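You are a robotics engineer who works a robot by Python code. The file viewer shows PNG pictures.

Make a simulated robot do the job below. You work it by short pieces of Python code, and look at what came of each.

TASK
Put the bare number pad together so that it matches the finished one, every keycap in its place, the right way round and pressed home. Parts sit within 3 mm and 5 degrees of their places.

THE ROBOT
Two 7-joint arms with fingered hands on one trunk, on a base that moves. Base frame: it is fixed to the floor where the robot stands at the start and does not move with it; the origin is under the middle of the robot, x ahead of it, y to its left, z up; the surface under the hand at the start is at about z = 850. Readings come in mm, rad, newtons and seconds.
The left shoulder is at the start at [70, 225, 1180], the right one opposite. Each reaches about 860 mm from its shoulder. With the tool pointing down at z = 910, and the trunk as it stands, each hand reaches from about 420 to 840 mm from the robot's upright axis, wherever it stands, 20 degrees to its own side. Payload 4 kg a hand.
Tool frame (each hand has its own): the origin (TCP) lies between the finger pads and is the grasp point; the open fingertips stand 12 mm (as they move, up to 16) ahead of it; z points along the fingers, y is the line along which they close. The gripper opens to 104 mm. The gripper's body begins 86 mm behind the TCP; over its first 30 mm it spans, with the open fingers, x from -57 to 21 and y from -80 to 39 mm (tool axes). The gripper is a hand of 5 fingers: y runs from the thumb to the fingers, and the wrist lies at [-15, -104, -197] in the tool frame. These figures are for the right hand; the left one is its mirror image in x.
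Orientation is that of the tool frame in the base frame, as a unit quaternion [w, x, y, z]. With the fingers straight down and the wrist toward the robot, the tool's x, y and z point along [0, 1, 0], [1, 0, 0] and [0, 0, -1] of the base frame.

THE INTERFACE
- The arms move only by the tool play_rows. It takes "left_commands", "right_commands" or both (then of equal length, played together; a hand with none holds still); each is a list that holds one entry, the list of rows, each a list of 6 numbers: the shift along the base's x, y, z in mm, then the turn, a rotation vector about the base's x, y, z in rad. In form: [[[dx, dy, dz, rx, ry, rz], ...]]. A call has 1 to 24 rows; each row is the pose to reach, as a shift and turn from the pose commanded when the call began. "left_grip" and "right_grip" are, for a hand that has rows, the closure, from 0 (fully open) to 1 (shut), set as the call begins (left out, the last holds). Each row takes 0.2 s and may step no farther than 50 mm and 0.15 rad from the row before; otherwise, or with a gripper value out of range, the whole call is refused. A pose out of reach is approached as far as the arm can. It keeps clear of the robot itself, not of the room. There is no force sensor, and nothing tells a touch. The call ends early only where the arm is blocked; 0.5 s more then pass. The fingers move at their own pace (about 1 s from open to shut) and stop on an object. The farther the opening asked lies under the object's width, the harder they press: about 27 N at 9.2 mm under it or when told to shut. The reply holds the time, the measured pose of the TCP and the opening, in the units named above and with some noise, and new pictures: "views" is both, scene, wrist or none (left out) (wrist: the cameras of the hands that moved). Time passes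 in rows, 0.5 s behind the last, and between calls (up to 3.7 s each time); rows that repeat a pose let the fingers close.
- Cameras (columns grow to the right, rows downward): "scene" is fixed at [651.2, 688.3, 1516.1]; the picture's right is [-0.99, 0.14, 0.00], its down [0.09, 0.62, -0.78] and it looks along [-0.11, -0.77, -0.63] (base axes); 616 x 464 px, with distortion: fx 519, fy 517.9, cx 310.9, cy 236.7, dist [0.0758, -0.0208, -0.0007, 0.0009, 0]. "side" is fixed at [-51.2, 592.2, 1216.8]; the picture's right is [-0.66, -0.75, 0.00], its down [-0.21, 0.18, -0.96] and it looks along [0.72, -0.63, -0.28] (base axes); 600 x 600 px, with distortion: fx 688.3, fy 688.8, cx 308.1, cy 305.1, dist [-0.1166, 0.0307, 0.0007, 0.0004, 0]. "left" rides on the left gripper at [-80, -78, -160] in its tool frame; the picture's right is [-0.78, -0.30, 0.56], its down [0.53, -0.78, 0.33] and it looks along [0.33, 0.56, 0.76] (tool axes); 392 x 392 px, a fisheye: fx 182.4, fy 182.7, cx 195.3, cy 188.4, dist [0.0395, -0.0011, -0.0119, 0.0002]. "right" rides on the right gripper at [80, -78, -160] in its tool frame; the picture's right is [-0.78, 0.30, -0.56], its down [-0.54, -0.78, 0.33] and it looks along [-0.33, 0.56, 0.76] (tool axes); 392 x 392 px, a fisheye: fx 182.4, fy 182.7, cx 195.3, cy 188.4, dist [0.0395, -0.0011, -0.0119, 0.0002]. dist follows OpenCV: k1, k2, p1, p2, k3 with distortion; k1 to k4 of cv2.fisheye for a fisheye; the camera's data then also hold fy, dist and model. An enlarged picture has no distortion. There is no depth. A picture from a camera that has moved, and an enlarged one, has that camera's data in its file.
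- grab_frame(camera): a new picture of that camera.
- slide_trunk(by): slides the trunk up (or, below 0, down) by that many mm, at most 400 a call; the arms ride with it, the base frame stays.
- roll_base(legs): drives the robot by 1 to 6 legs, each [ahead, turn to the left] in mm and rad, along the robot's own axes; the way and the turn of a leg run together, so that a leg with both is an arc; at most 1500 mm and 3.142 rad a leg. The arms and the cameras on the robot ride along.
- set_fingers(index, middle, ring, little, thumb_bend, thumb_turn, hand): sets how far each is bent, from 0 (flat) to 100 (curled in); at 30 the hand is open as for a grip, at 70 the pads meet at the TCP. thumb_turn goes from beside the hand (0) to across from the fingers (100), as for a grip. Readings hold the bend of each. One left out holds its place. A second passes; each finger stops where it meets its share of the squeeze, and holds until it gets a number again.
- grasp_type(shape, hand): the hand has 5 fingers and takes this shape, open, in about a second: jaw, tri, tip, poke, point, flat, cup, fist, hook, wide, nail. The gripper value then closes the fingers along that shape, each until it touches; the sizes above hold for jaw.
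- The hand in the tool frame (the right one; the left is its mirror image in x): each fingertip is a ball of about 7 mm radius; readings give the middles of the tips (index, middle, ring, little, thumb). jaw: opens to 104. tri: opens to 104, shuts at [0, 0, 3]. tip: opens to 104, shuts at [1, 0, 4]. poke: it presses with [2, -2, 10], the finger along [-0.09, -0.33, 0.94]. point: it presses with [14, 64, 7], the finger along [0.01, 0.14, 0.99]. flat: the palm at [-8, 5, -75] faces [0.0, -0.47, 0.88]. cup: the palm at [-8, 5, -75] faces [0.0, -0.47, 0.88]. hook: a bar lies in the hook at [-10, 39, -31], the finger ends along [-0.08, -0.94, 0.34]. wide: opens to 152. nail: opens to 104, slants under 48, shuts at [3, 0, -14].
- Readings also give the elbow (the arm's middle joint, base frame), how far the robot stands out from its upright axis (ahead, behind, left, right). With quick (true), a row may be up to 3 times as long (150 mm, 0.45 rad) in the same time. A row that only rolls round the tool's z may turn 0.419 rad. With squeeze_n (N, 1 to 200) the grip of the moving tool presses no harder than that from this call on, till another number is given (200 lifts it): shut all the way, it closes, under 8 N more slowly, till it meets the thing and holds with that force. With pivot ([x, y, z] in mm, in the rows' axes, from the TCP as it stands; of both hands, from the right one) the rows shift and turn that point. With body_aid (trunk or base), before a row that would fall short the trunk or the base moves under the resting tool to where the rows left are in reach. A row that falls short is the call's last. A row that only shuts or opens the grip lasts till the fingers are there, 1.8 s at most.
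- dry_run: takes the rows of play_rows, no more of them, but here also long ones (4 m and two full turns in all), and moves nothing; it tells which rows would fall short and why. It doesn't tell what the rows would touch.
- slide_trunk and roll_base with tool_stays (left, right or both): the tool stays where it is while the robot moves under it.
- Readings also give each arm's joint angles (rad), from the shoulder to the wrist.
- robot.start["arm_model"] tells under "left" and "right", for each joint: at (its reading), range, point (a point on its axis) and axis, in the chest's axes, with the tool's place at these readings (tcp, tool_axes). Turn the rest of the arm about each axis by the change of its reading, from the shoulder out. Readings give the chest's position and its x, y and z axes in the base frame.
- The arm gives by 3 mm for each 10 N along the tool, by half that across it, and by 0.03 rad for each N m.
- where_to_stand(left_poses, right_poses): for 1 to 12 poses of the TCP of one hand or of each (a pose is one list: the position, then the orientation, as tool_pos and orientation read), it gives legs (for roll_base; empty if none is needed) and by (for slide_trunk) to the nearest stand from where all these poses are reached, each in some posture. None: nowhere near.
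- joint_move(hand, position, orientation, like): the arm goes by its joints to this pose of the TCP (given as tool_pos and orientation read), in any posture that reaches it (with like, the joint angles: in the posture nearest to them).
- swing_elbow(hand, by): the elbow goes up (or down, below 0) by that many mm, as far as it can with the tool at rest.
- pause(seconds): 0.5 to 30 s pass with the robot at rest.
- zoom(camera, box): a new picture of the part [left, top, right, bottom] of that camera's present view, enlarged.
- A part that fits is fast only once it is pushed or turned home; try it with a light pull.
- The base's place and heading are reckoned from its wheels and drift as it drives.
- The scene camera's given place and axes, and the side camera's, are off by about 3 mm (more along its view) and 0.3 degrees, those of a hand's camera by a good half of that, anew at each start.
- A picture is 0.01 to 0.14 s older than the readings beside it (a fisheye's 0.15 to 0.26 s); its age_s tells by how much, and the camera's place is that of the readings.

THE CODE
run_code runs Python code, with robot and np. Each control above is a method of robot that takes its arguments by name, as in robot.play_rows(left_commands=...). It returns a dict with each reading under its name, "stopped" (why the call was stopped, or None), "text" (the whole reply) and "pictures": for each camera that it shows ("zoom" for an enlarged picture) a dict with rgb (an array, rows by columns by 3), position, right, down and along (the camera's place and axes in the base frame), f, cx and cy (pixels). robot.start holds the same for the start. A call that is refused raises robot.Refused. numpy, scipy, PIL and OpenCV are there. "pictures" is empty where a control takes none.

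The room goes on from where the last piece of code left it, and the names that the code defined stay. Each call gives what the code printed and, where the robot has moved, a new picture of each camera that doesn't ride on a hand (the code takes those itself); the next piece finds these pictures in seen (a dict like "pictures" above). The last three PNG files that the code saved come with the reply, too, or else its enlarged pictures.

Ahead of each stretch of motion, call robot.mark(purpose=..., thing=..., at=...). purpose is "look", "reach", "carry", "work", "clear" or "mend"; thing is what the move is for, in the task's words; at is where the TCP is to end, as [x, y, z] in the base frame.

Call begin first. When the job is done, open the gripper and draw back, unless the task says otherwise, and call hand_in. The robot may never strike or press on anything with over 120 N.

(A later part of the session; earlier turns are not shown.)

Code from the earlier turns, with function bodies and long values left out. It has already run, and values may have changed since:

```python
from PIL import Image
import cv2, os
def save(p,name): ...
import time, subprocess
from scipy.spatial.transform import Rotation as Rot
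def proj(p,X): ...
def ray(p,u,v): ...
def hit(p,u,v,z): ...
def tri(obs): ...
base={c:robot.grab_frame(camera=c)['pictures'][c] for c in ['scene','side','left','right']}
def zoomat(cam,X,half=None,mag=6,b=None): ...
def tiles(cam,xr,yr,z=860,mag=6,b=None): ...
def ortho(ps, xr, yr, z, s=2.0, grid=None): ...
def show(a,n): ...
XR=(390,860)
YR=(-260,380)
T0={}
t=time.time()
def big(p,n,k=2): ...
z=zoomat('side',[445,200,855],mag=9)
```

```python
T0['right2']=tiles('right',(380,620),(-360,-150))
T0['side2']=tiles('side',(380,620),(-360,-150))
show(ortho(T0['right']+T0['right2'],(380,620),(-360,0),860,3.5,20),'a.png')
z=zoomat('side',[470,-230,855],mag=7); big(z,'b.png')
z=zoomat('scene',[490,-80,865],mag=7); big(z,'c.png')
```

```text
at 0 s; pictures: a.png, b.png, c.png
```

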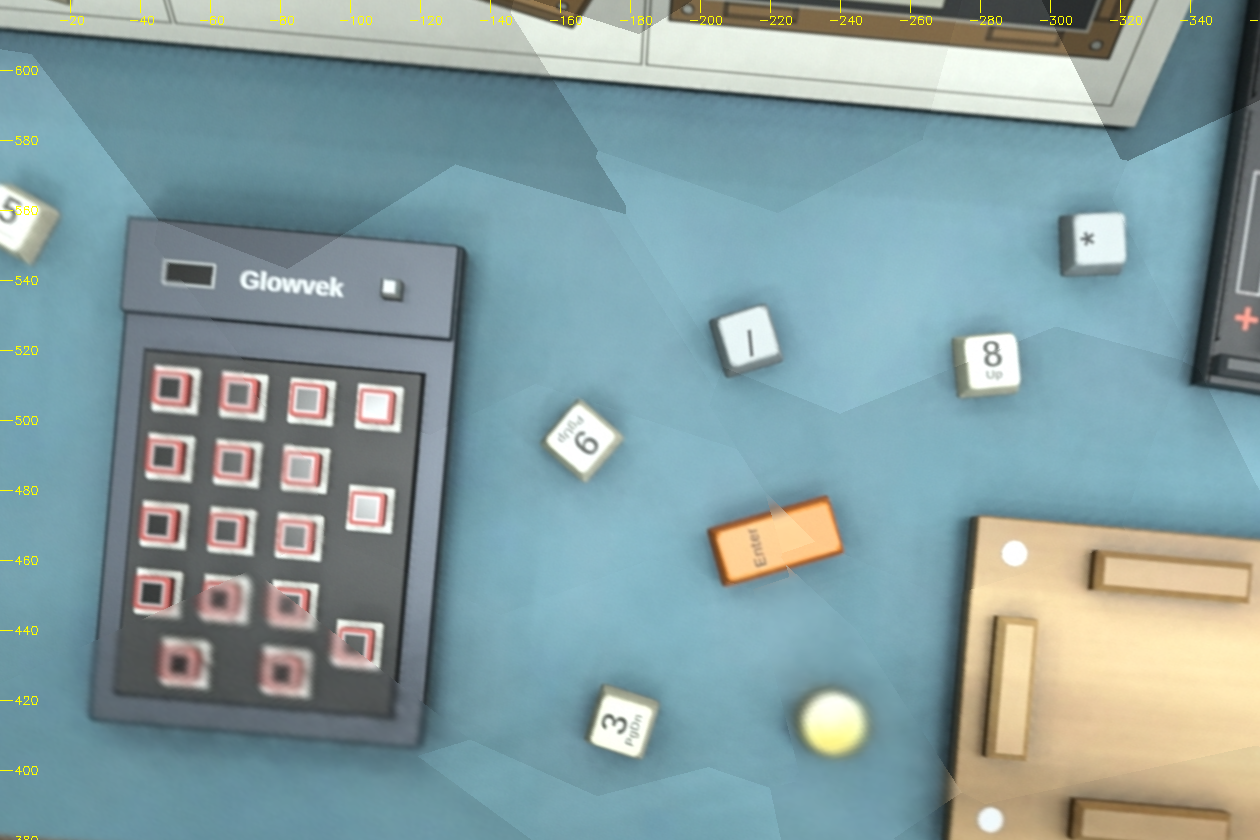

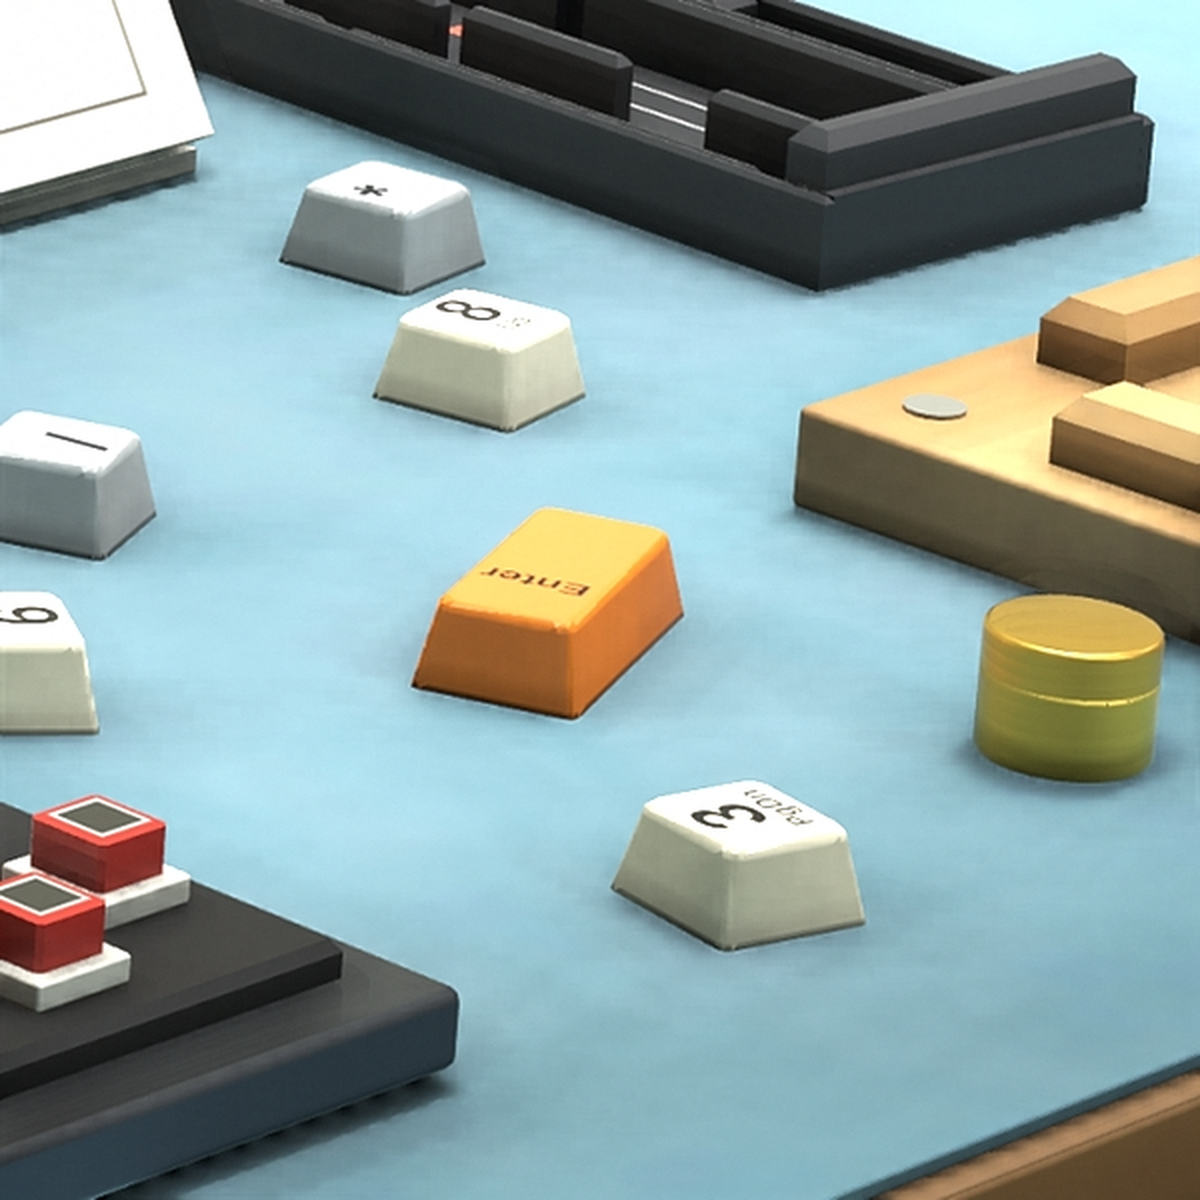

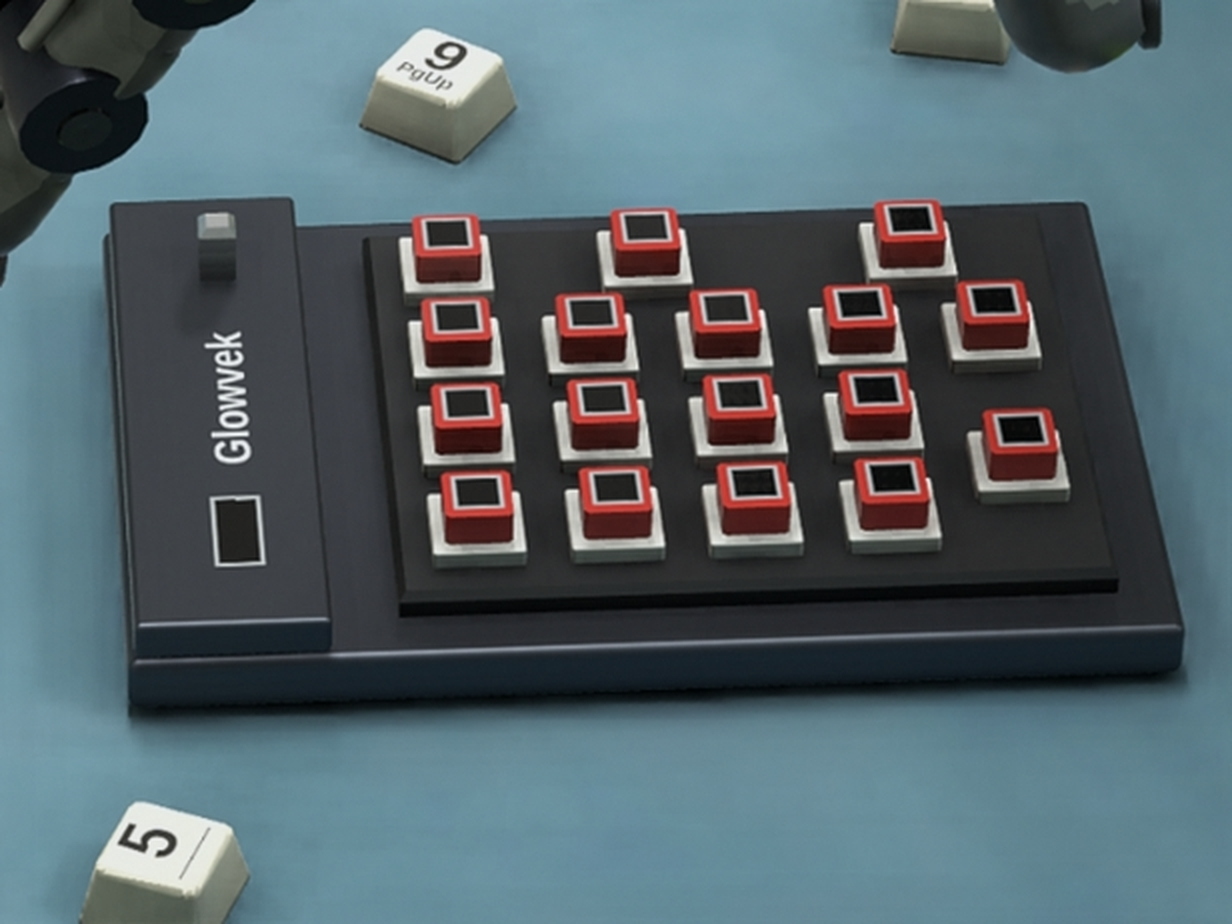

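```python
T0['right']+=T0.pop('right2'); T0['side']+=T0.pop('side2')
approx={'7':(840,197),'4':(785,203),'+':(794,155),'6':(773,112),'Num':(701,117),'-':(629,132),'2':(564,258),'1':(515,255),'0':(455,232),'Del':(541,173),'5':(562,-6),'9':(498,-168),'/':(526,-214),'Enter':(469,-224),'3':(417,-180),'8':(520,-283),'*':(555,-313)}
def patch(ps,c,z,half=14,s=8): return ortho(ps,(c[0]-half,c[0]+half),(c[1]-half,c[1]+half),z,s)
rows=[]
for cam in ['scene','side','left','right']:
    rows.append(np.hstack([patch(T0[cam],approx[k],861,16,5) for k in ['7','6','Num','-','Del','0','5','9']]))
show(np.vstack(rows),'a.png')
rows=[]
for cam in ['scene','side','left','right']:
    rows.append(ortho(T0[cam],(410,570),(-140,-20),870,4))
show(np.vstack([np.hstack(rows[:2]),np.hstack(rows[2:])]),'b.png')
```

```text
at 0 s; pictures: a.png, b.png
```

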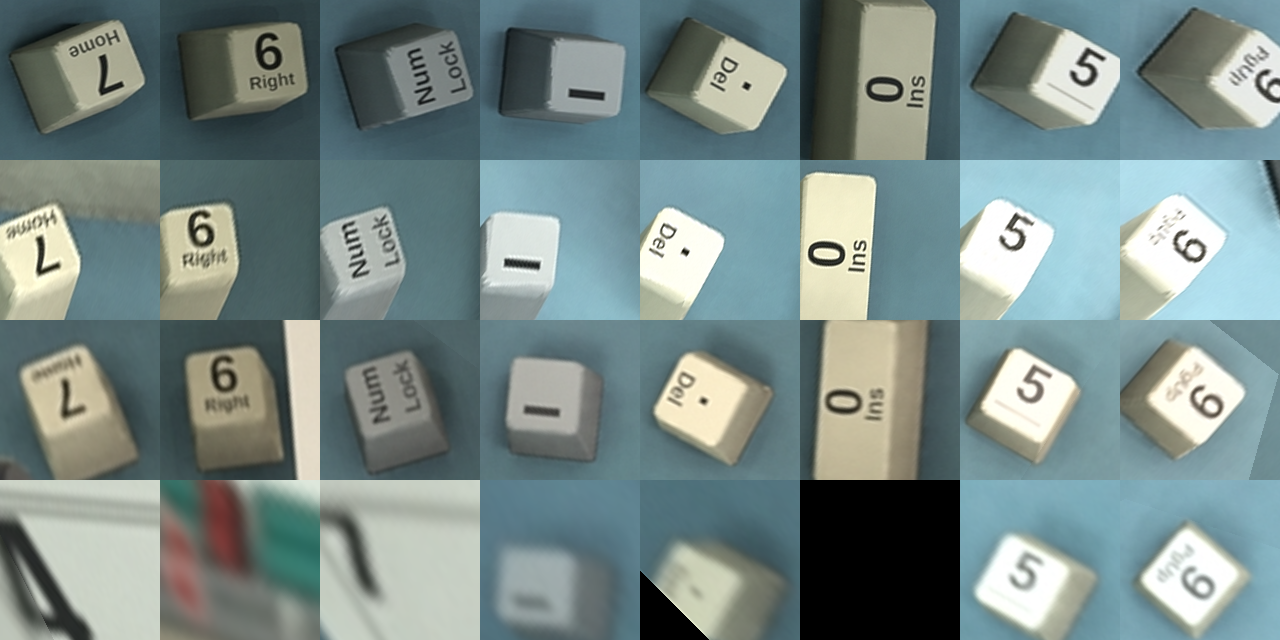

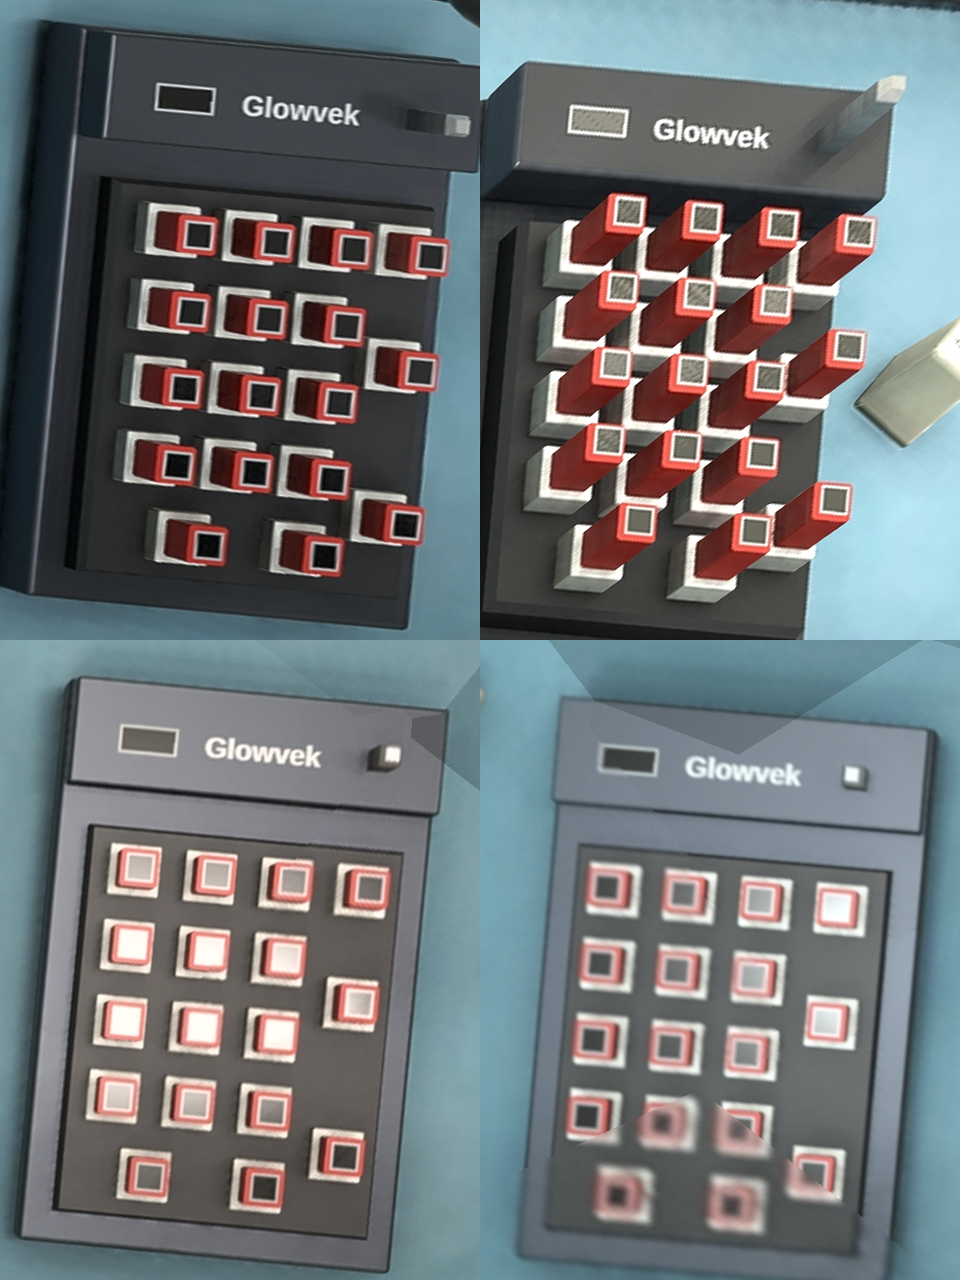

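```python
def gray(a): return cv2.cvtColor(a,cv2.COLOR_RGB2GRAY).astype(np.float32)
def subpeak(R):
    _,mx,_,(c,r)=cv2.minMaxLoc(R); dc=dr=0
    if 0<c<R.shape[1]-1: 
        den=R[r,c-1]-2*R[r,c]+R[r,c+1]; dc=0.5*(R[r,c-1]-R[r,c+1])/den if den else 0
    if 0<r<R.shape[0]-1:
        den=R[r-1,c]-2*R[r,c]+R[r+1,c]; dr=0.5*(R[r-1,c]-R[r+1,c])/den if den else 0
    return r+dr,c+dc,mx
def onplane(cpos,X,z):
    X=np.asarray(X,float); return cpos+(X-cpos)*(z-cpos[2])/(X[2]-cpos[2])
def match(tmpl,ps,c,z,half,s=6,f=gray):
    im=f(patch(ps,c,z,half,s)); R=cv2.matchTemplate(cv2.GaussianBlur(im,(0,0),1.2),cv2.GaussianBlur(tmpl,(0,0),1.2),cv2.TM_CCOEFF_NORMED)
    r,cc,mx=subpeak(R)
    return np.array([c[0]+half-(r+tmpl.shape[0]/2)/s,c[1]+half-(cc+tmpl.shape[1]/2)/s,z]),mx
CP={c:T0[c][0]['position'] for c in T0}
feat={}
loose={'7':(373,32),'4':(360,148),'+':(457,138),'6':(549,166),'Num':(543,315),'-':(508,463),'2':(250,593),'1':(256,690),'0':(304,812),'Del':(423,638),'5':(792,594),'9':(1124,722),'Enter':(1227,787)}
fin={'fNum':(589,661),'f7':(584,699),'f9':(662,707),'f4':(579,739),'f6':(658,746),'f1':(575,777),'f2':(615,781),'f3':(654,785),'f0':(592,818),'fDel':(650,825),'fEnter':(693,797),'f+':(702,718)}
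for k,(c,r) in {**loose,**fin}.items():
    z=884 if k[0]=='f' else 864
    X=onplane(CP['scene'],[860-r/2,380-c/2,860],z)
    t=gray(patch(T0['scene'],X,z,5,6)); o={'scene':(X,1)}
    for cam in ['side','left','right']:
        off={'side':[-5,8],'left':[0,3],'right':[-4,3]}[cam]
        Y,m=match(t,T0[cam],X[:2]+off,z,16)
        o[cam]=(Y,m)
    feat[k]=o
    print(k,X.round(1),[(c,(o[c][0]-X)[:2].round(1).tolist(),round(o[c][1],2)) for c in ['side','left','right']])
```

```text
7 [842.8 196.5 864. ] [('side', [-10.9, 13.6], 0.95), ('left', [-2.9, 4.0], 0.92), ('right', [-10.8, 11.5], 0.44)]
4 [785.2 203.  864. ] [('side', [-10.0, 13.3], 0.98), ('left', [-6.4, 2.8], 0.39), ('right', [-9.0, 5.5], 0.62)]
+ [790.1 154.8 864. ] [('side', [-10.0, 14.2], 0.99), ('left', [-2.4, 5.0], 0.98), ('right', [7.0, 2.8], 0.48)]
6 [776.2 109.1 864. ] [('side', [-9.9, 14.8], 0.98), ('left', [-2.4, 5.7], 0.97), ('right', [0.6, 3.5], 0.41)]
Num [702.2 112.  864. ] [('side', [-8.8, 14.6], 0.95), ('left', [-1.5, 5.8], 0.91), ('right', [2.3, 8.5], 0.37)]
- [628.6 129.4 864. ] [('side', [-7.7, 14.2], 1.0), ('left', [-0.7, 5.6], 1.0), ('right', [-6.8, 6.1], 0.81)]
2 [564.  257.6 864. ] [('side', [-7.3, 12.3], 0.97), ('left', [9.9, -8.0], 0.32), ('right', [7.0, 14.0], 0.0)]
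1 [515.8 254.7 864. ] [('side', [-6.7, 12.2], 0.98), ('left', [8.8, 4.4], 0.49), ('right', [7.0, 14.0], 0.0)]
0 [455.2 230.8 864. ] [('side', [-6.0, 12.5], 0.99), ('left', [0.7, 4.6], 0.98), ('right', [7.0, 14.0], 0.0)]
Del [541.7 171.7 864. ] [('side', [-6.7, 13.3], 0.96), ('left', [-0.1, 5.0], 0.93), ('right', [-1.8, 7.8], 0.32)]
5 [563.5 -11.7 864. ] [('side', [-6.6, 16.0], 0.97), ('left', [-0.6, 7.8], 0.99), ('right', [-5.8, 7.7], 0.96)]
9 [ 499.9 -176.7  864. ] [('side', [-5.4, 18.9], 0.94), ('left', [-0.1, 10.7], 0.96), ('right', [-4.3, 10.6], 0.95)]
Enter [ 467.6 -227.9  864. ] [('side', [-4.5, 19.0], 0.78), ('left', [9.3, 3.5], 1.0), ('right', [-3.6, 11.6], 0.9)]
fNum [534.  107.6 884. ] [('side', [-10.6, 15.3], 0.95), ('left', [-0.9, 3.6], 0.96), ('right', [-6.6, 2.2], 0.69)]
f7 [515.6 110.  884. ] [('side', [-10.3, 15.2], 0.98), ('left', [-0.8, 3.7], 0.98), ('right', [-6.5, 2.2], 0.79)]
f9 [511.8  72.4 884. ] [('side', [-10.2, 15.9], 0.98), ('left', [-0.7, 4.3], 0.98), ('right', [-4.1, 11.7], 0.52)]
f4 [496.4 112.4 884. ] [('side', [-10.0, 15.1], 0.98), ('left', [-0.6, 3.6], 0.99), ('right', [-6.0, 2.0], 0.81)]
f6 [493.   74.3 884. ] [('side', [-9.9, 15.8], 0.97), ('left', [-0.6, 4.3], 0.99), ('right', [-1.0, 5.3], 1.0)]
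f1 [478.1 114.3 884. ] [('side', [-9.8, 15.0], 0.99), ('left', [-0.4, 3.6], 0.99), ('right', [0.8, 9.2], 1.0)]
f2 [476.1  95.  884. ] [('side', [-9.7, 15.3], 0.98), ('left', [-0.4, 4.0], 0.99), ('right', [-2.3, 5.5], 1.0)]
f3 [474.2  76.2 884. ] [('side', [-9.7, 15.7], 0.98), ('left', [-0.4, 4.3], 0.99), ('right', [7.0, 14.0], 0.0)]
f0 [458.3 106.1 884. ] [('side', [-9.6, 15.1], 0.98), ('left', [-0.2, 3.8], 0.99), ('right', [7.0, 14.0], 0.0)]
fDel [455.   78.2 884. ] [('side', [-9.3, 15.6], 0.97), ('left', [-0.2, 4.3], 0.99), ('right', [-12.3, -4.5], 0.89)]
fEnter [468.4  57.5 884. ] [('side', [-9.5, 16.0], 0.97), ('left', [-0.3, 4.7], 0.98), ('right', [-1.3, -3.8], 1.0)]
f+ [506.5  53.1 884. ] [('side', [-10.0, 16.2], 1.0), ('left', [-0.7, 4.7], 1.0), ('right', [-6.2, 2.9], 0.98)]
at 0 s; pictures: none, as the robot has not moved
```

```python
from scipy.optimize import least_squares
obs={}
for k,o in feat.items():
    obs[k]={c:X for c,(X,m) in o.items() if m>0.9 and not (m>0.995 and c=='right') and not (k=='Enter' and c=='left')}
# right-side keys: template from side
for k,c in {'/':(521,-214),'8':(516.5,-283),'*':(551,-311.5),'3':(414,-177)}.items():
    X=np.array([c[0],c[1],864.]); t=gray(patch(T0['right'],X,864,5,6)); Y,m=match(t,T0['side'],X[:2]+[-1,8],864,16); print(k,(Y-X).round(1),m)
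    obs[k]={'right':X}
    if m>0.8: obs[k]['side']=Y
    if k=='/':
        Y,m=match(t,T0['left'],X[:2]+[4,0],864,12); print(' left',(Y-X).round(1),m); obs[k]['left']=Y
# sockets
def red(a): a=a.astype(np.float32); return np.clip(a[...,0]-(a[...,1]+a[...,2])/2,0,None)
def sqring(s,ang,inner,outer,half):
    n=int(2*half*s); g=(np.arange(n*4)+.5)/(4*s)-half; U,V=np.meshgrid(g,g,indexing='ij'); c,sn=np.cos(ang),np.sin(ang)
    a=np.maximum(abs(c*U+sn*V),abs(-sn*U+c*V)); m=((a>inner)&(a<outer)).astype(np.float32)
    return cv2.resize(m,(n,n),interpolation=cv2.INTER_AREA)
slots={'Num':(0,0),'/':(0,1),'*':(0,2),'-':(0,3),'7':(1,0),'8':(1,1),'9':(1,2),'+':(1.5,3),'4':(2,0),'5':(2,1),'6':(2,2),'1':(3,0),'2':(3,1),'3':(3,2),'Enter':(3.5,3),'0':(4,.5),'Del':(4,2)}
a0=np.radians(-4.5); up=np.array([np.cos(a0),np.sin(a0)]); rt=np.array([np.sin(a0),-np.cos(a0)])
first={'scene':(198,234),'side':(628-480,211),'left':(140,867-640),'right':(606-480,888-640)}
tm=sqring(8,a0,3.55,4.8,4.6)
for cam,(c,r) in first.items():
    p0=np.array([570-r/4,-20-c/4]); pts=[]
    for k,(i,j) in slots.items():
        e=p0-up*19.05*i+rt*19.05*j
        Y,m=match(tm,T0[cam],e,870,7,8,f=red); pts.append((k,(Y[:2]-e).round(1).tolist(),round(m,2)))
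        if m>0.5: obs.setdefault('s'+k,{})[cam]=Y
    print(cam,pts)
```

```text
/ [-1.7  7.9  0. ] 0.8875556588172913
 left [ 3.9 -0.5  0. ] 0.979449987411499
8 [-1.2  7.6  0. ] 0.9183911681175232
* [-1.3  7.2  0. ] 0.9610037207603455
3 [-0.8  8.1  0. ] 0.9667936563491821
scene [('Num', [-0.3, -0.2], 0.94), ('/', [-0.6, -0.5], 0.94), ('*', [-0.9, -0.9], 0.93), ('-', [-1.2, -1.1], 0.87), ('7', [-0.5, 0.1], 0.94), ('8', [-0.8, -0.2], 0.93), ('9', [-1.1, -0.6], 0.92), ('+', [-1.5, -0.7], 0.85), ('4', [-0.7, 0.4], 0.94), ('5', [-1.0, 0.0], 0.93), ('6', [-1.3, -0.3], 0.93), ('1', [-0.9, 0.7], 0.93), ('2', [-1.2, 0.3], 0.93), ('3', [-1.5, -0.0], 0.92), ('Enter', [-1.9, -0.0], 0.89), ('0', [-1.2, 0.9], 0.94), ('Del', [-1.7, 0.4], 0.94)]
side [('Num', [-0.1, -0.2], 0.87), ('/', [-0.4, -0.4], 0.85), ('*', [-0.6, -0.6], 0.85), ('-', [-0.9, -0.6], 0.7), ('7', [-0.3, 0.1], 0.84), ('8', [-0.5, -0.2], 0.81), ('9', [-0.7, -0.4], 0.8), ('+', [-1.1, -0.4], 0.69), ('4', [-0.3, 0.2], 0.81), ('5', [-0.6, 0.0], 0.8), ('6', [-0.8, -0.2], 0.82), ('1', [-0.4, 0.5], 0.81), ('2', [-0.7, 0.2], 0.8), ('3', [-0.9, 0.0], 0.83), ('Enter', [-1.4, 0.3], 0.78), ('0', [-0.8, 0.7], 0.87), ('Del', [-1.1, 0.4], 0.88)]
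left [('Num', [-0.2, 0.0], 0.97), ('/', [-0.5, -0.1], 0.97), ('*', [-0.6, -0.3], 0.93), ('-', [-0.9, -0.5], 0.93), ('7', [-0.3, 0.4], 0.98), ('8', [-0.6, 0.2], 0.97), ('9', [-0.7, -0.0], 0.97), ('+', [-1.2, -0.1], 0.97), ('4', [-0.5, 0.7], 0.98), ('5', [-0.6, 0.4], 0.97), ('6', [-0.9, 0.3], 0.97), ('1', [-0.5, 1.0], 0.96), ('2', [-0.8, 0.8], 0.96), ('3', [-1.1, 0.6], 0.95), ('Enter', [-1.5, 0.6], 0.95), ('0', [-0.8, 1.2], 0.95), ('Del', [-1.3, 0.9], 0.95)]
right [('Num', [0.2, -0.2], 0.88), ('/', [0.0, -0.3], 0.89), ('*', [-0.2, -0.5], 0.94), ('-', [-0.4, -0.6], 0.95), ('7', [0.1, -0.0], 0.89), ('8', [-0.1, -0.1], 0.89), ('9', [-0.3, -0.2], 0.9), ('+', [-0.5, -0.4], 0.95), ('4', [-0.0, 0.2], 0.91), ('5', [-0.2, 0.1], 0.91), ('6', [-0.4, -0.0], 0.9), ('1', [-0.1, 0.4], 0.91), ('2', [-0.2, 0.4], 0.61), ('3', [-0.4, 0.2], 0.7), ('Enter', [-0.7, 0.0], 0.79), ('0', [-0.2, 0.8], 0.6), ('Del', [-0.4, 0.7], 0.59)]
at 0 s; pictures: none, as the robot has not moved
```

```python
cams=['scene','side','left','right']
keysF=[k for k in obs if len(obs[k])>=2]
def cray(c,X,par):
    d=X-CP[c]; d=d/np.linalg.norm(d); return CP[c]+par[:3], Rot.from_rotvec(par[3:]).apply(d)
def tri_rays(rs):
    A=np.zeros((3,3)); b=np.zeros(3)
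    for o,d in rs: M=np.eye(3)-np.outer(d,d); A+=M; b+=M@o
    X=np.linalg.solve(A,b); return X,[np.cross(X-o,d) for o,d in rs]
def solveF(x): return {k:tri_rays([cray(c,X,x[6*cams.index(c):6*cams.index(c)+6]) for c,X in obs[k].items()]) for k in keysF}
sig=np.array([3,3,3]+[.0052]*3+[3,3,3]+[.0052]*3+([1.8]*3+[.0035]*3)*2)
def resid(x):
    S=solveF(x); r=[np.concatenate(S[k][1])/0.12 for k in keysF]
    zs=np.array([S[k][0][2] for k in keysF if k in approx]); r.append((zs-zs.mean())/0.15)
    zs=np.array([S[k][0][2] for k in keysF if k[0]=='s']); r.append((zs-zs.mean())/0.15)
    return np.concatenate(r+[x/sig])
sol=least_squares(resid,np.zeros(24),x_scale=sig,loss='soft_l1')
for i,c in enumerate(cams): print(c,sol.x[6*i:6*i+3].round(2),np.degrees(sol.x[6*i+3:6*i+6]).round(3))
S=solveF(sol.x)
for k in keysF: print(k,S[k][0].round(2),[round(np.linalg.norm(e),2) for e in S[k][1]])
```

```text
scene [0.14 1.66 0.31] [ 0.42   0.076 -0.078]
side [ 0.22 -2.84 -0.29] [ 0.065 -0.09  -0.041]
left [-1.69  0.01 -0.48] [ 0.122 -0.032  0.078]
right [1.4  0.22 0.47] [-0.053 -0.195 -0.274]
7 [841.25 203.17 861.1 ] [np.float64(0.01), np.float64(0.06), np.float64(0.06)]
4 [783.68 209.67 861.18] [np.float64(0.01), np.float64(0.01)]
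+ [788.46 161.9  861.23] [np.float64(0.05), np.float64(0.02), np.float64(0.03)]
6 [774.46 116.49 861.18] [np.float64(0.04), np.float64(0.02), np.float64(0.03)]
Num [700.64 119.45 861.21] [np.float64(0.04), np.float64(0.07), np.float64(0.11)]
- [627.29 136.75 861.25] [np.float64(0.09), np.float64(0.06), np.float64(0.13)]
2 [562.71 264.11 861.13] [np.float64(0.0), np.float64(0.0)]
1 [514.49 261.19 861.18] [np.float64(0.0), np.float64(0.0)]
0 [453.94 237.59 861.21] [np.float64(0.1), np.float64(0.07), np.float64(0.11)]
Del [540.38 178.65 861.17] [np.float64(0.05), np.float64(0.06), np.float64(0.05)]
5 [562.12  -3.16 861.21] [np.float64(0.03), np.float64(0.02), np.float64(0.03), np.float64(0.03)]
9 [ 498.78 -166.19  861.13] [np.float64(0.06), np.float64(0.04), np.float64(0.01), np.float64(0.03)]
fNum [532.28 112.99 879.13] [np.float64(0.03), np.float64(0.02), np.float64(0.02)]
f7 [513.92 115.42 879.15] [np.float64(0.02), np.float64(0.02), np.float64(0.01)]
f9 [510.07  78.05 879.15] [np.float64(0.02), np.float64(0.02), np.float64(0.02)]
f4 [494.62 117.81 879.15] [np.float64(0.02), np.float64(0.03), np.float64(0.02)]
f6 [491.24  79.95 879.13] [np.float64(0.02), np.float64(0.02), np.float64(0.02)]
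f1 [476.25 119.73 879.14] [np.float64(0.03), np.float64(0.02), np.float64(0.02)]
f2 [474.32 100.54 879.12] [np.float64(0.03), np.float64(0.02), np.float64(0.03)]
f3 [472.4   81.87 879.13] [np.float64(0.03), np.float64(0.02), np.float64(0.03)]
f0 [456.44 111.56 879.12] [np.float64(0.03), np.float64(0.02), np.float64(0.03)]
fDel [453.11  83.8  879.14] [np.float64(0.02), np.float64(0.01), np.float64(0.02)]
fEnter [466.62  63.18 879.13] [np.float64(0.03), np.float64(0.02), np.float64(0.03)]
f+ [504.75  58.89 879.14] [np.float64(0.02), np.float64(0.03), np.float64(0.01), np.float64(0.05)]
/ [ 523.99 -214.84  861.09] [np.float64(0.22), np.float64(0.23), np.float64(0.04)]
8 [ 519.31 -284.22  861.21] [np.float64(0.05), np.float64(0.05)]
* [ 553.93 -313.2   861.27] [np.float64(0.02), np.float64(0.02)]
3 [ 416.5  -176.83  861.19] [np.float64(0.05), np.float64(0.05)]
sNum [511.27 -53.04 873.59] [np.float64(0.04), np.float64(0.04), np.float64(0.08), np.float64(0.02)]
s/ [509.51 -71.99 873.59] [np.float64(0.04), np.float64(0.02), np.float64(0.08), np.float64(0.02)]
s* [507.8  -90.97 873.56] [np.float64(0.01), np.float64(0.04), np.float64(0.02), np.float64(0.05)]
s- [ 506.06 -109.92  873.49] [np.float64(0.06), np.float64(0.07), np.float64(0.06), np.float64(0.07)]
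s7 [492.33 -51.3  873.58] [np.float64(0.06), np.float64(0.03), np.float64(0.08), np.float64(0.02)]
s8 [490.59 -70.25 873.59] [np.float64(0.04), np.float64(0.02), np.float64(0.07), np.float64(0.01)]
s9 [488.87 -89.19 873.59] [np.float64(0.0), np.float64(0.02), np.float64(0.04), np.float64(0.03)]
s+ [ 477.65 -107.32  873.46] [np.float64(0.05), np.float64(0.05), np.float64(0.03), np.float64(0.05)]
s4 [473.41 -49.55 873.59] [np.float64(0.05), np.float64(0.04), np.float64(0.09), np.float64(0.04)]
s5 [471.7  -68.51 873.59] [np.float64(0.01), np.float64(0.01), np.float64(0.05), np.float64(0.04)]
s6 [469.94 -87.45 873.6 ] [np.float64(0.0), np.float64(0.02), np.float64(0.04), np.float64(0.02)]
s1 [454.52 -47.82 873.59] [np.float64(0.03), np.float64(0.02), np.float64(0.06), np.float64(0.06)]
s2 [452.79 -66.68 873.66] [np.float64(0.02), np.float64(0.07), np.float64(0.04), np.float64(0.07)]
s3 [451.01 -85.67 873.61] [np.float64(0.01), np.float64(0.02), np.float64(0.03), np.float64(0.01)]
sEnter [ 439.78 -103.79  873.41] [np.float64(0.04), np.float64(0.06), np.float64(0.03), np.float64(0.06)]
s0 [434.71 -55.4  873.6 ] [np.float64(0.04), np.float64(0.12), np.float64(0.05), np.float64(0.13)]
sDel [432.1  -83.78 873.62] [np.float64(0.02), np.float64(0.11), np.float64(0.07), np.float64(0.15)]
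at 0 s; pictures: none, as the robot has not moved
```

```python
COR={c:sol.x[6*i:6*i+6].copy() for i,c in enumerate(cams)}
def fix(p,cam):
    q=dict(p)
    if cam in('scene','side'):
        dp=COR[cam][:3]; R=Rot.from_rotvec(COR[cam][3:])
    else:
        A=np.array([p['right'],p['down'],p['along']]).T
        dp=A@HC[cam][:3]; R=Rot.from_rotvec(A@HC[cam][3:])
    q['position']=p['position']+dp
    for k in('right','down','along'): q[k]=R.apply(p[k])
    return q
HC={}
for c in('left','right'):
    p=T0[c][0]; A=np.array([p['right'],p['down'],p['along']]).T
    HC[c]=np.r_[A.T@COR[c][:3],A.T@COR[c][3:]]
F0={c:[fix(p,c) for p in T0[c]] for c in cams}
def Z(cam,X,mag=6):
    return fix(zoomat(cam,X,mag=mag),cam)
# pad frame from the sockets
ks=[k for k in slots if slots[k][1]<3]
Aq=np.array([[1,-slots[k][0],slots[k][1]] for k in ks]); Bq=np.array([S['s'+k][0][:2] for k in ks])
co=np.linalg.lstsq(Aq,Bq,rcond=None)[0]; print(co,np.linalg.norm(co[1]),np.linalg.norm(co[2]),np.degrees(np.arctan2(co[1][1],co[1][0])),np.degrees(np.arctan2(co[2][1],co[2][0]))+90)
def vplane(ps,o,e1,ur,zr,s=12):
    # vertical plane view through o along horizontal direction e1
    us=ur[0]+(np.arange(int((ur[1]-ur[0])*s))+.5)/s; zs=zr[1]-(np.arange(int((zr[1]-zr[0])*s))+.5)/s
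    Zz,U=np.meshgrid(zs,us,indexing='ij'); P=np.stack([o[0]+U*e1[0],o[1]+U*e1[1],Zz],-1)
    out=np.zeros(U.shape+(3,),np.uint8); best=np.zeros(U.shape)
    for p in (ps if isinstance(ps,list) else [ps]):
        H,W=p['rgb'].shape[:2]; uv=proj(p,P).astype(np.float32)
        m=np.minimum(np.minimum(uv[...,0],W-1-uv[...,0]),np.minimum(uv[...,1],H-1-uv[...,1])); sel=m>best
        if sel.any(): out[sel]=cv2.remap(np.ascontiguousarray(p['rgb']),uv[...,0],uv[...,1],cv2.INTER_CUBIC)[sel]; best[sel]=m[sel]
    for z in range(int(zr[0])+1,int(zr[1])):
        r=int((zr[1]-z)*s); cv2.line(out,(0,r),(10 if z%5 else 22,r),(255,255,0),1)
        if z%5==0: cv2.putText(out,str(z),(24,r+4),0,0.4,(255,255,0),1)
    return out
zs1=Z('side',[627,137,857],12); zs2=Z('scene',[627,137,857],12); zs3=Z('left',[627,137,857],9)
def tile(ims,w=3,size=420):
    ims=[cv2.resize(i,(size,int(size*i.shape[0]/i.shape[1])),interpolation=cv2.INTER_CUBIC) for i in ims]
    h=max(i.shape[0] for i in ims); ims=[np.pad(i,((0,h-i.shape[0]),(0,0),(0,0))) for i in ims]
    while len(ims)%w: ims.append(np.zeros_like(ims[0]))
    return np.vstack([np.hstack(ims[i:i+w]) for i in range(0,len(ims),w)])
ims=[]
for z in (861.2,851.2,850.2):
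    for p in (zs1,zs2,zs3): ims.append(patch(p,(628.5,136.5),z,14,15))
show(tile(ims),'a.png')
```

```text
[[511.26192303 -53.08680673]
 [ 18.91839581  -1.77729548]
 [ -1.73964219 -18.93801327]] 19.001696746859007 19.017747014774166 -5.366920553079341 -5.248449616880123
at 0 s; pictures: a.png
```

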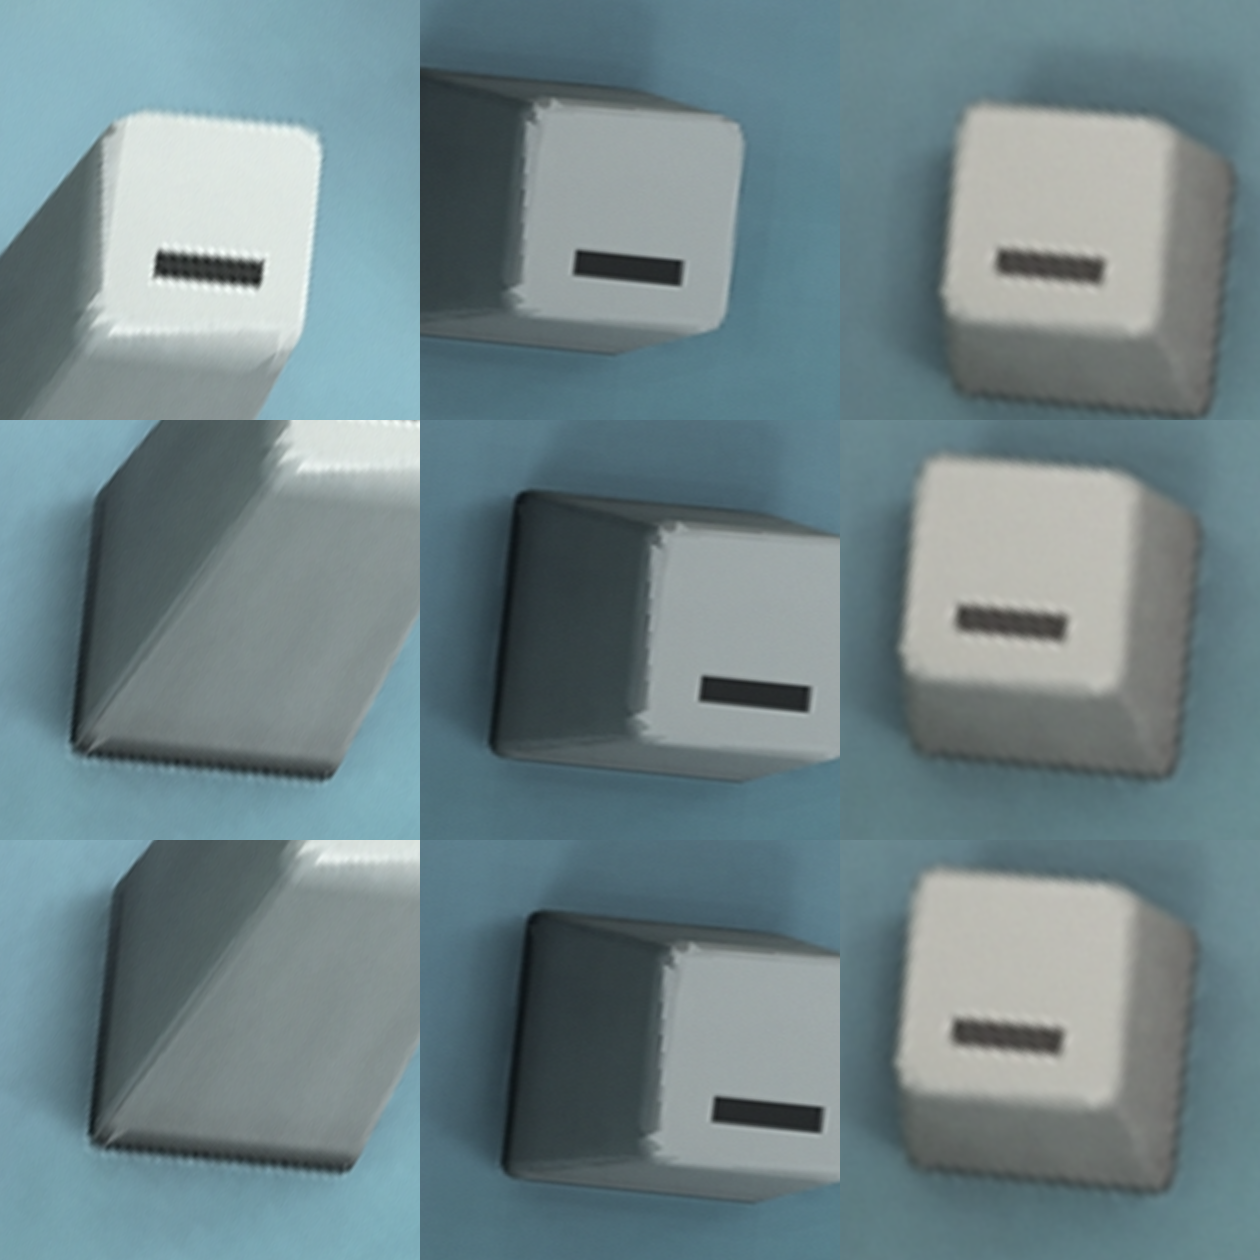

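```python
ZT=851.2
PA=np.radians(-5.31); PU=np.array([np.cos(PA),np.sin(PA),0]); PR=np.array([np.sin(PA),-np.cos(PA),0]); EZ=np.array([0,0,1.])
PC=np.r_[co[0]-2*co[1]+1.5*co[2],0]; print(PC)
def plane(ps,o,e_up,e_rt,ur,rr,s=8,grid=5):
    us=ur[1]-(np.arange(int((ur[1]-ur[0])*s))+.5)/s; rs=rr[0]+(np.arange(int((rr[1]-rr[0])*s))+.5)/s
    U,Rr=np.meshgrid(us,rs,indexing='ij'); P=np.asarray(o,float)+U[...,None]*e_up+Rr[...,None]*e_rt
    out=np.zeros(U.shape+(3,),np.uint8); best=np.zeros(U.shape)
    for p in (ps if isinstance(ps,list) else [ps]):
        H,W=p['rgb'].shape[:2]; uv=proj(p,P).astype(np.float32)
        m=np.minimum(np.minimum(uv[...,0],W-1-uv[...,0]),np.minimum(uv[...,1],H-1-uv[...,1])); sel=m>best
        if sel.any(): out[sel]=cv2.remap(np.ascontiguousarray(p['rgb']),uv[...,0],uv[...,1],cv2.INTER_CUBIC)[sel]; best[sel]=m[sel]
    if grid:
        for u in np.arange(np.ceil(ur[0]/grid)*grid,ur[1],grid):
            r=int((ur[1]-u)*s); cv2.line(out,(0,r),(10,r),(255,255,0),1)
            if u%(2*grid)==0: cv2.putText(out,'%g'%u,(12,r+4),0,0.4,(255,255,0),1)
        for v in np.arange(np.ceil(rr[0]/grid)*grid,rr[1],grid):
            c=int((v-rr[0])*s); cv2.line(out,(c,0),(c,10),(255,255,0),1)
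            if v%(2*grid)==0: cv2.putText(out,'%g'%v,(c-8,22),0,0.4,(255,255,0),1)
    return out
a=plane(F0['scene'],PC+EZ*860.2,PU,PR,(-65,90),(-55,55),6); b=plane(F0['left'],PC+EZ*860.2,PU,PR,(-65,90),(-55,55),6)
show(np.hstack([a,b]),'a.png')
a=plane(F0['scene'],PC+EZ*866.2,PU,PR,(-65,90),(-55,55),6); b=plane(F0['left'],PC+EZ*866.2,PU,PR,(-65,90),(-55,55),6)
show(np.hstack([a,b]),'b.png')
a=plane(F0['side'],PC+EZ*860.2,PU,PR,(-65,90),(-55,55),6); b=plane(F0['side'],PC+EZ*866.2,PU,PR,(-65,90),(-55,55),6)
show(np.hstack([a,b]),'c.png')
```

```text
[470.81566813 -77.93923567   0.        ]
at 0 s; pictures: a.png, b.png, c.png
```

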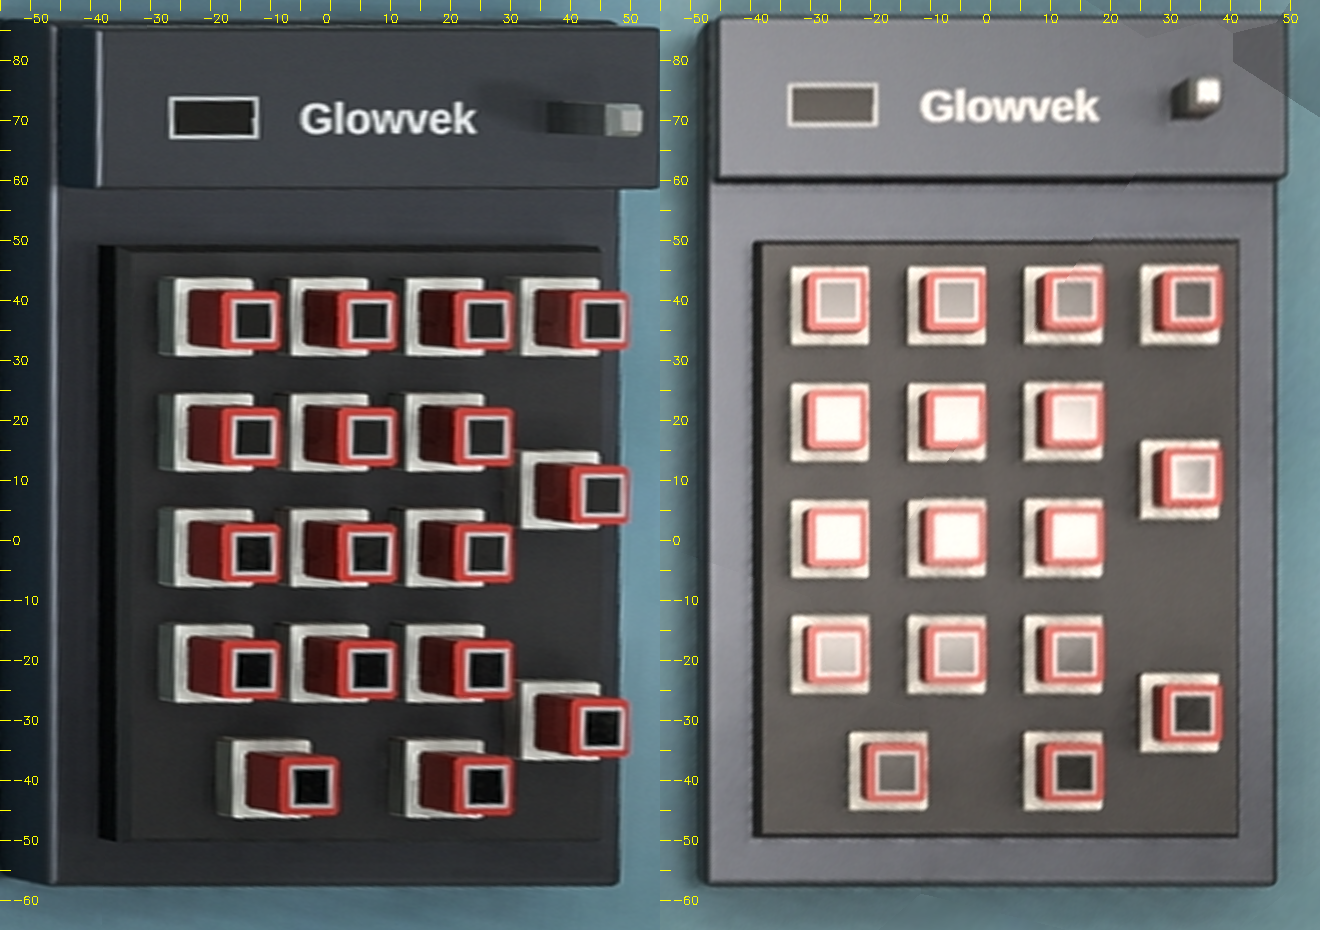

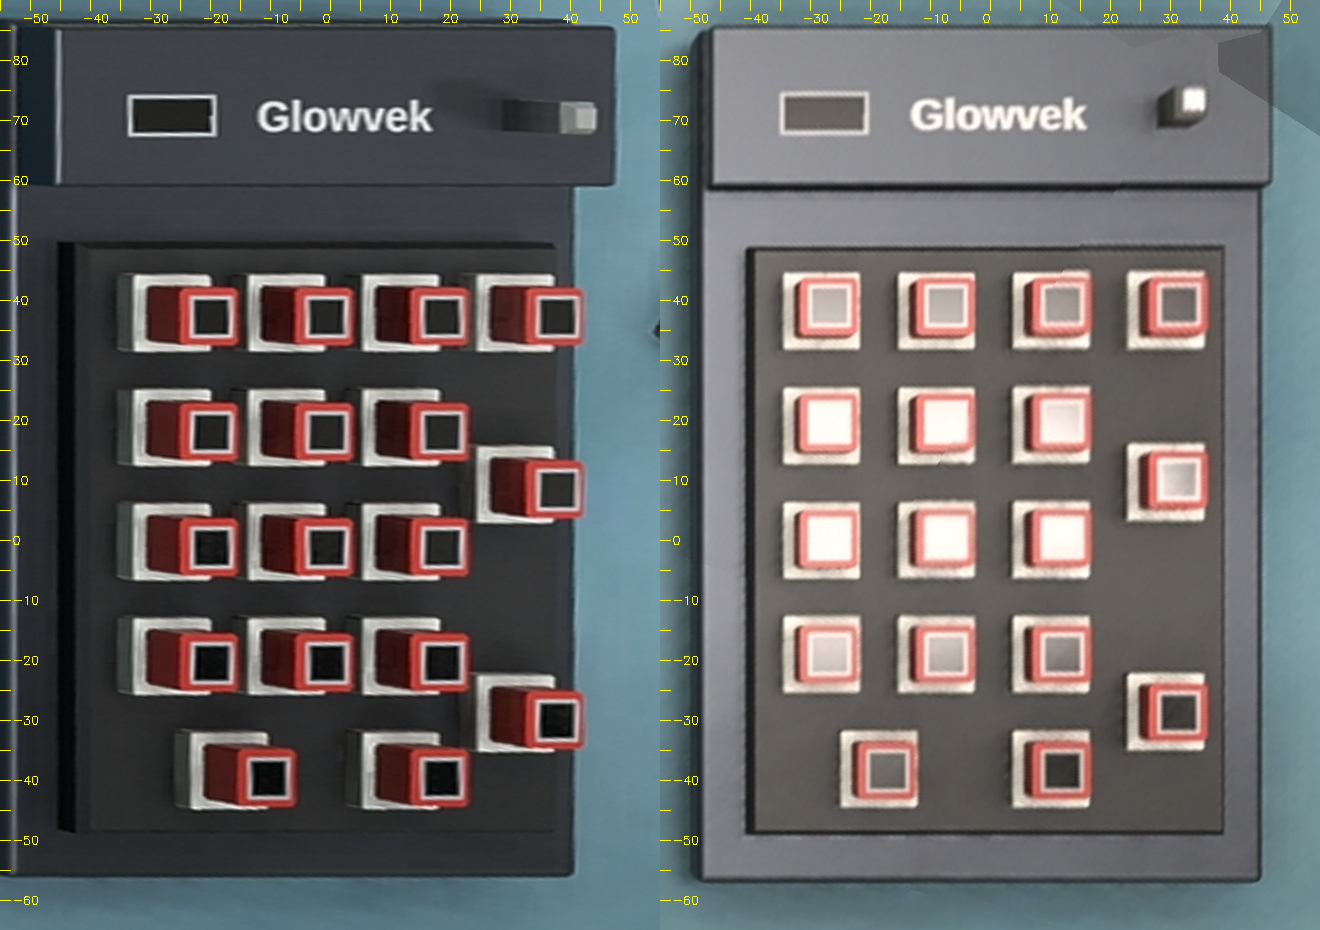

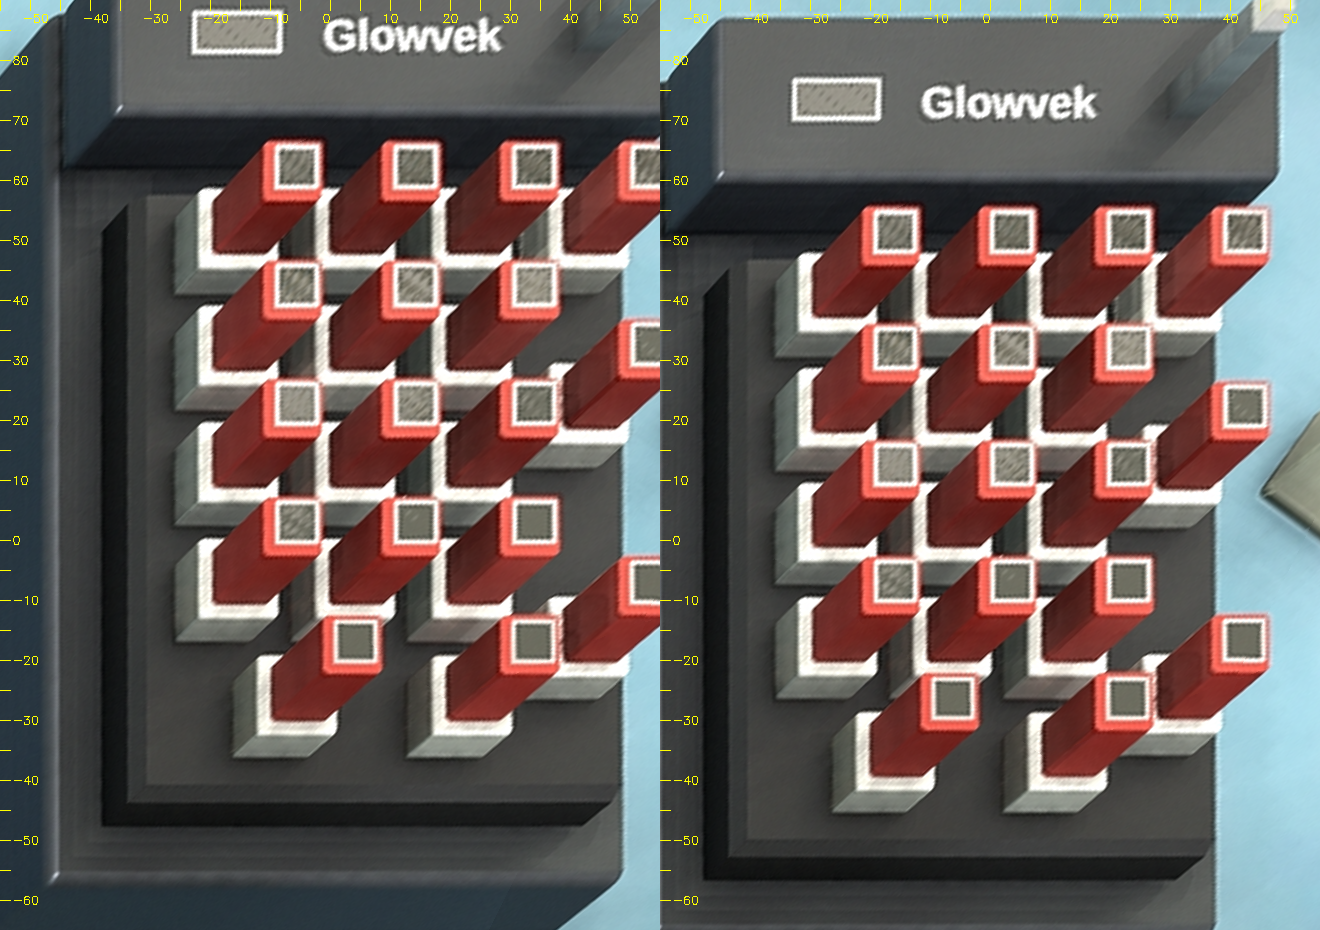

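```python
def axes(a): return np.array([np.cos(a),np.sin(a),0]),np.array([np.sin(a),-np.cos(a),0])
u,r=axes(np.radians(-11))
o=np.array([657,217,859.2])
show(np.hstack([plane(F0[c],o,u,r,(-70,70),(-55,55),4) for c in('scene','left','side')]),'a.png')
u,r=axes(np.radians(-5.5))
o=np.array([494,88,869.2])
show(np.hstack([plane(F0[c],o,u,r,(-65,95),(-55,55),4) for c in('scene','left','side')]),'b.png')
z=Z('side',[560,85,875],8); big(z,'c.png')
```

```text
at 0 s; pictures: a.png, b.png, c.png
```

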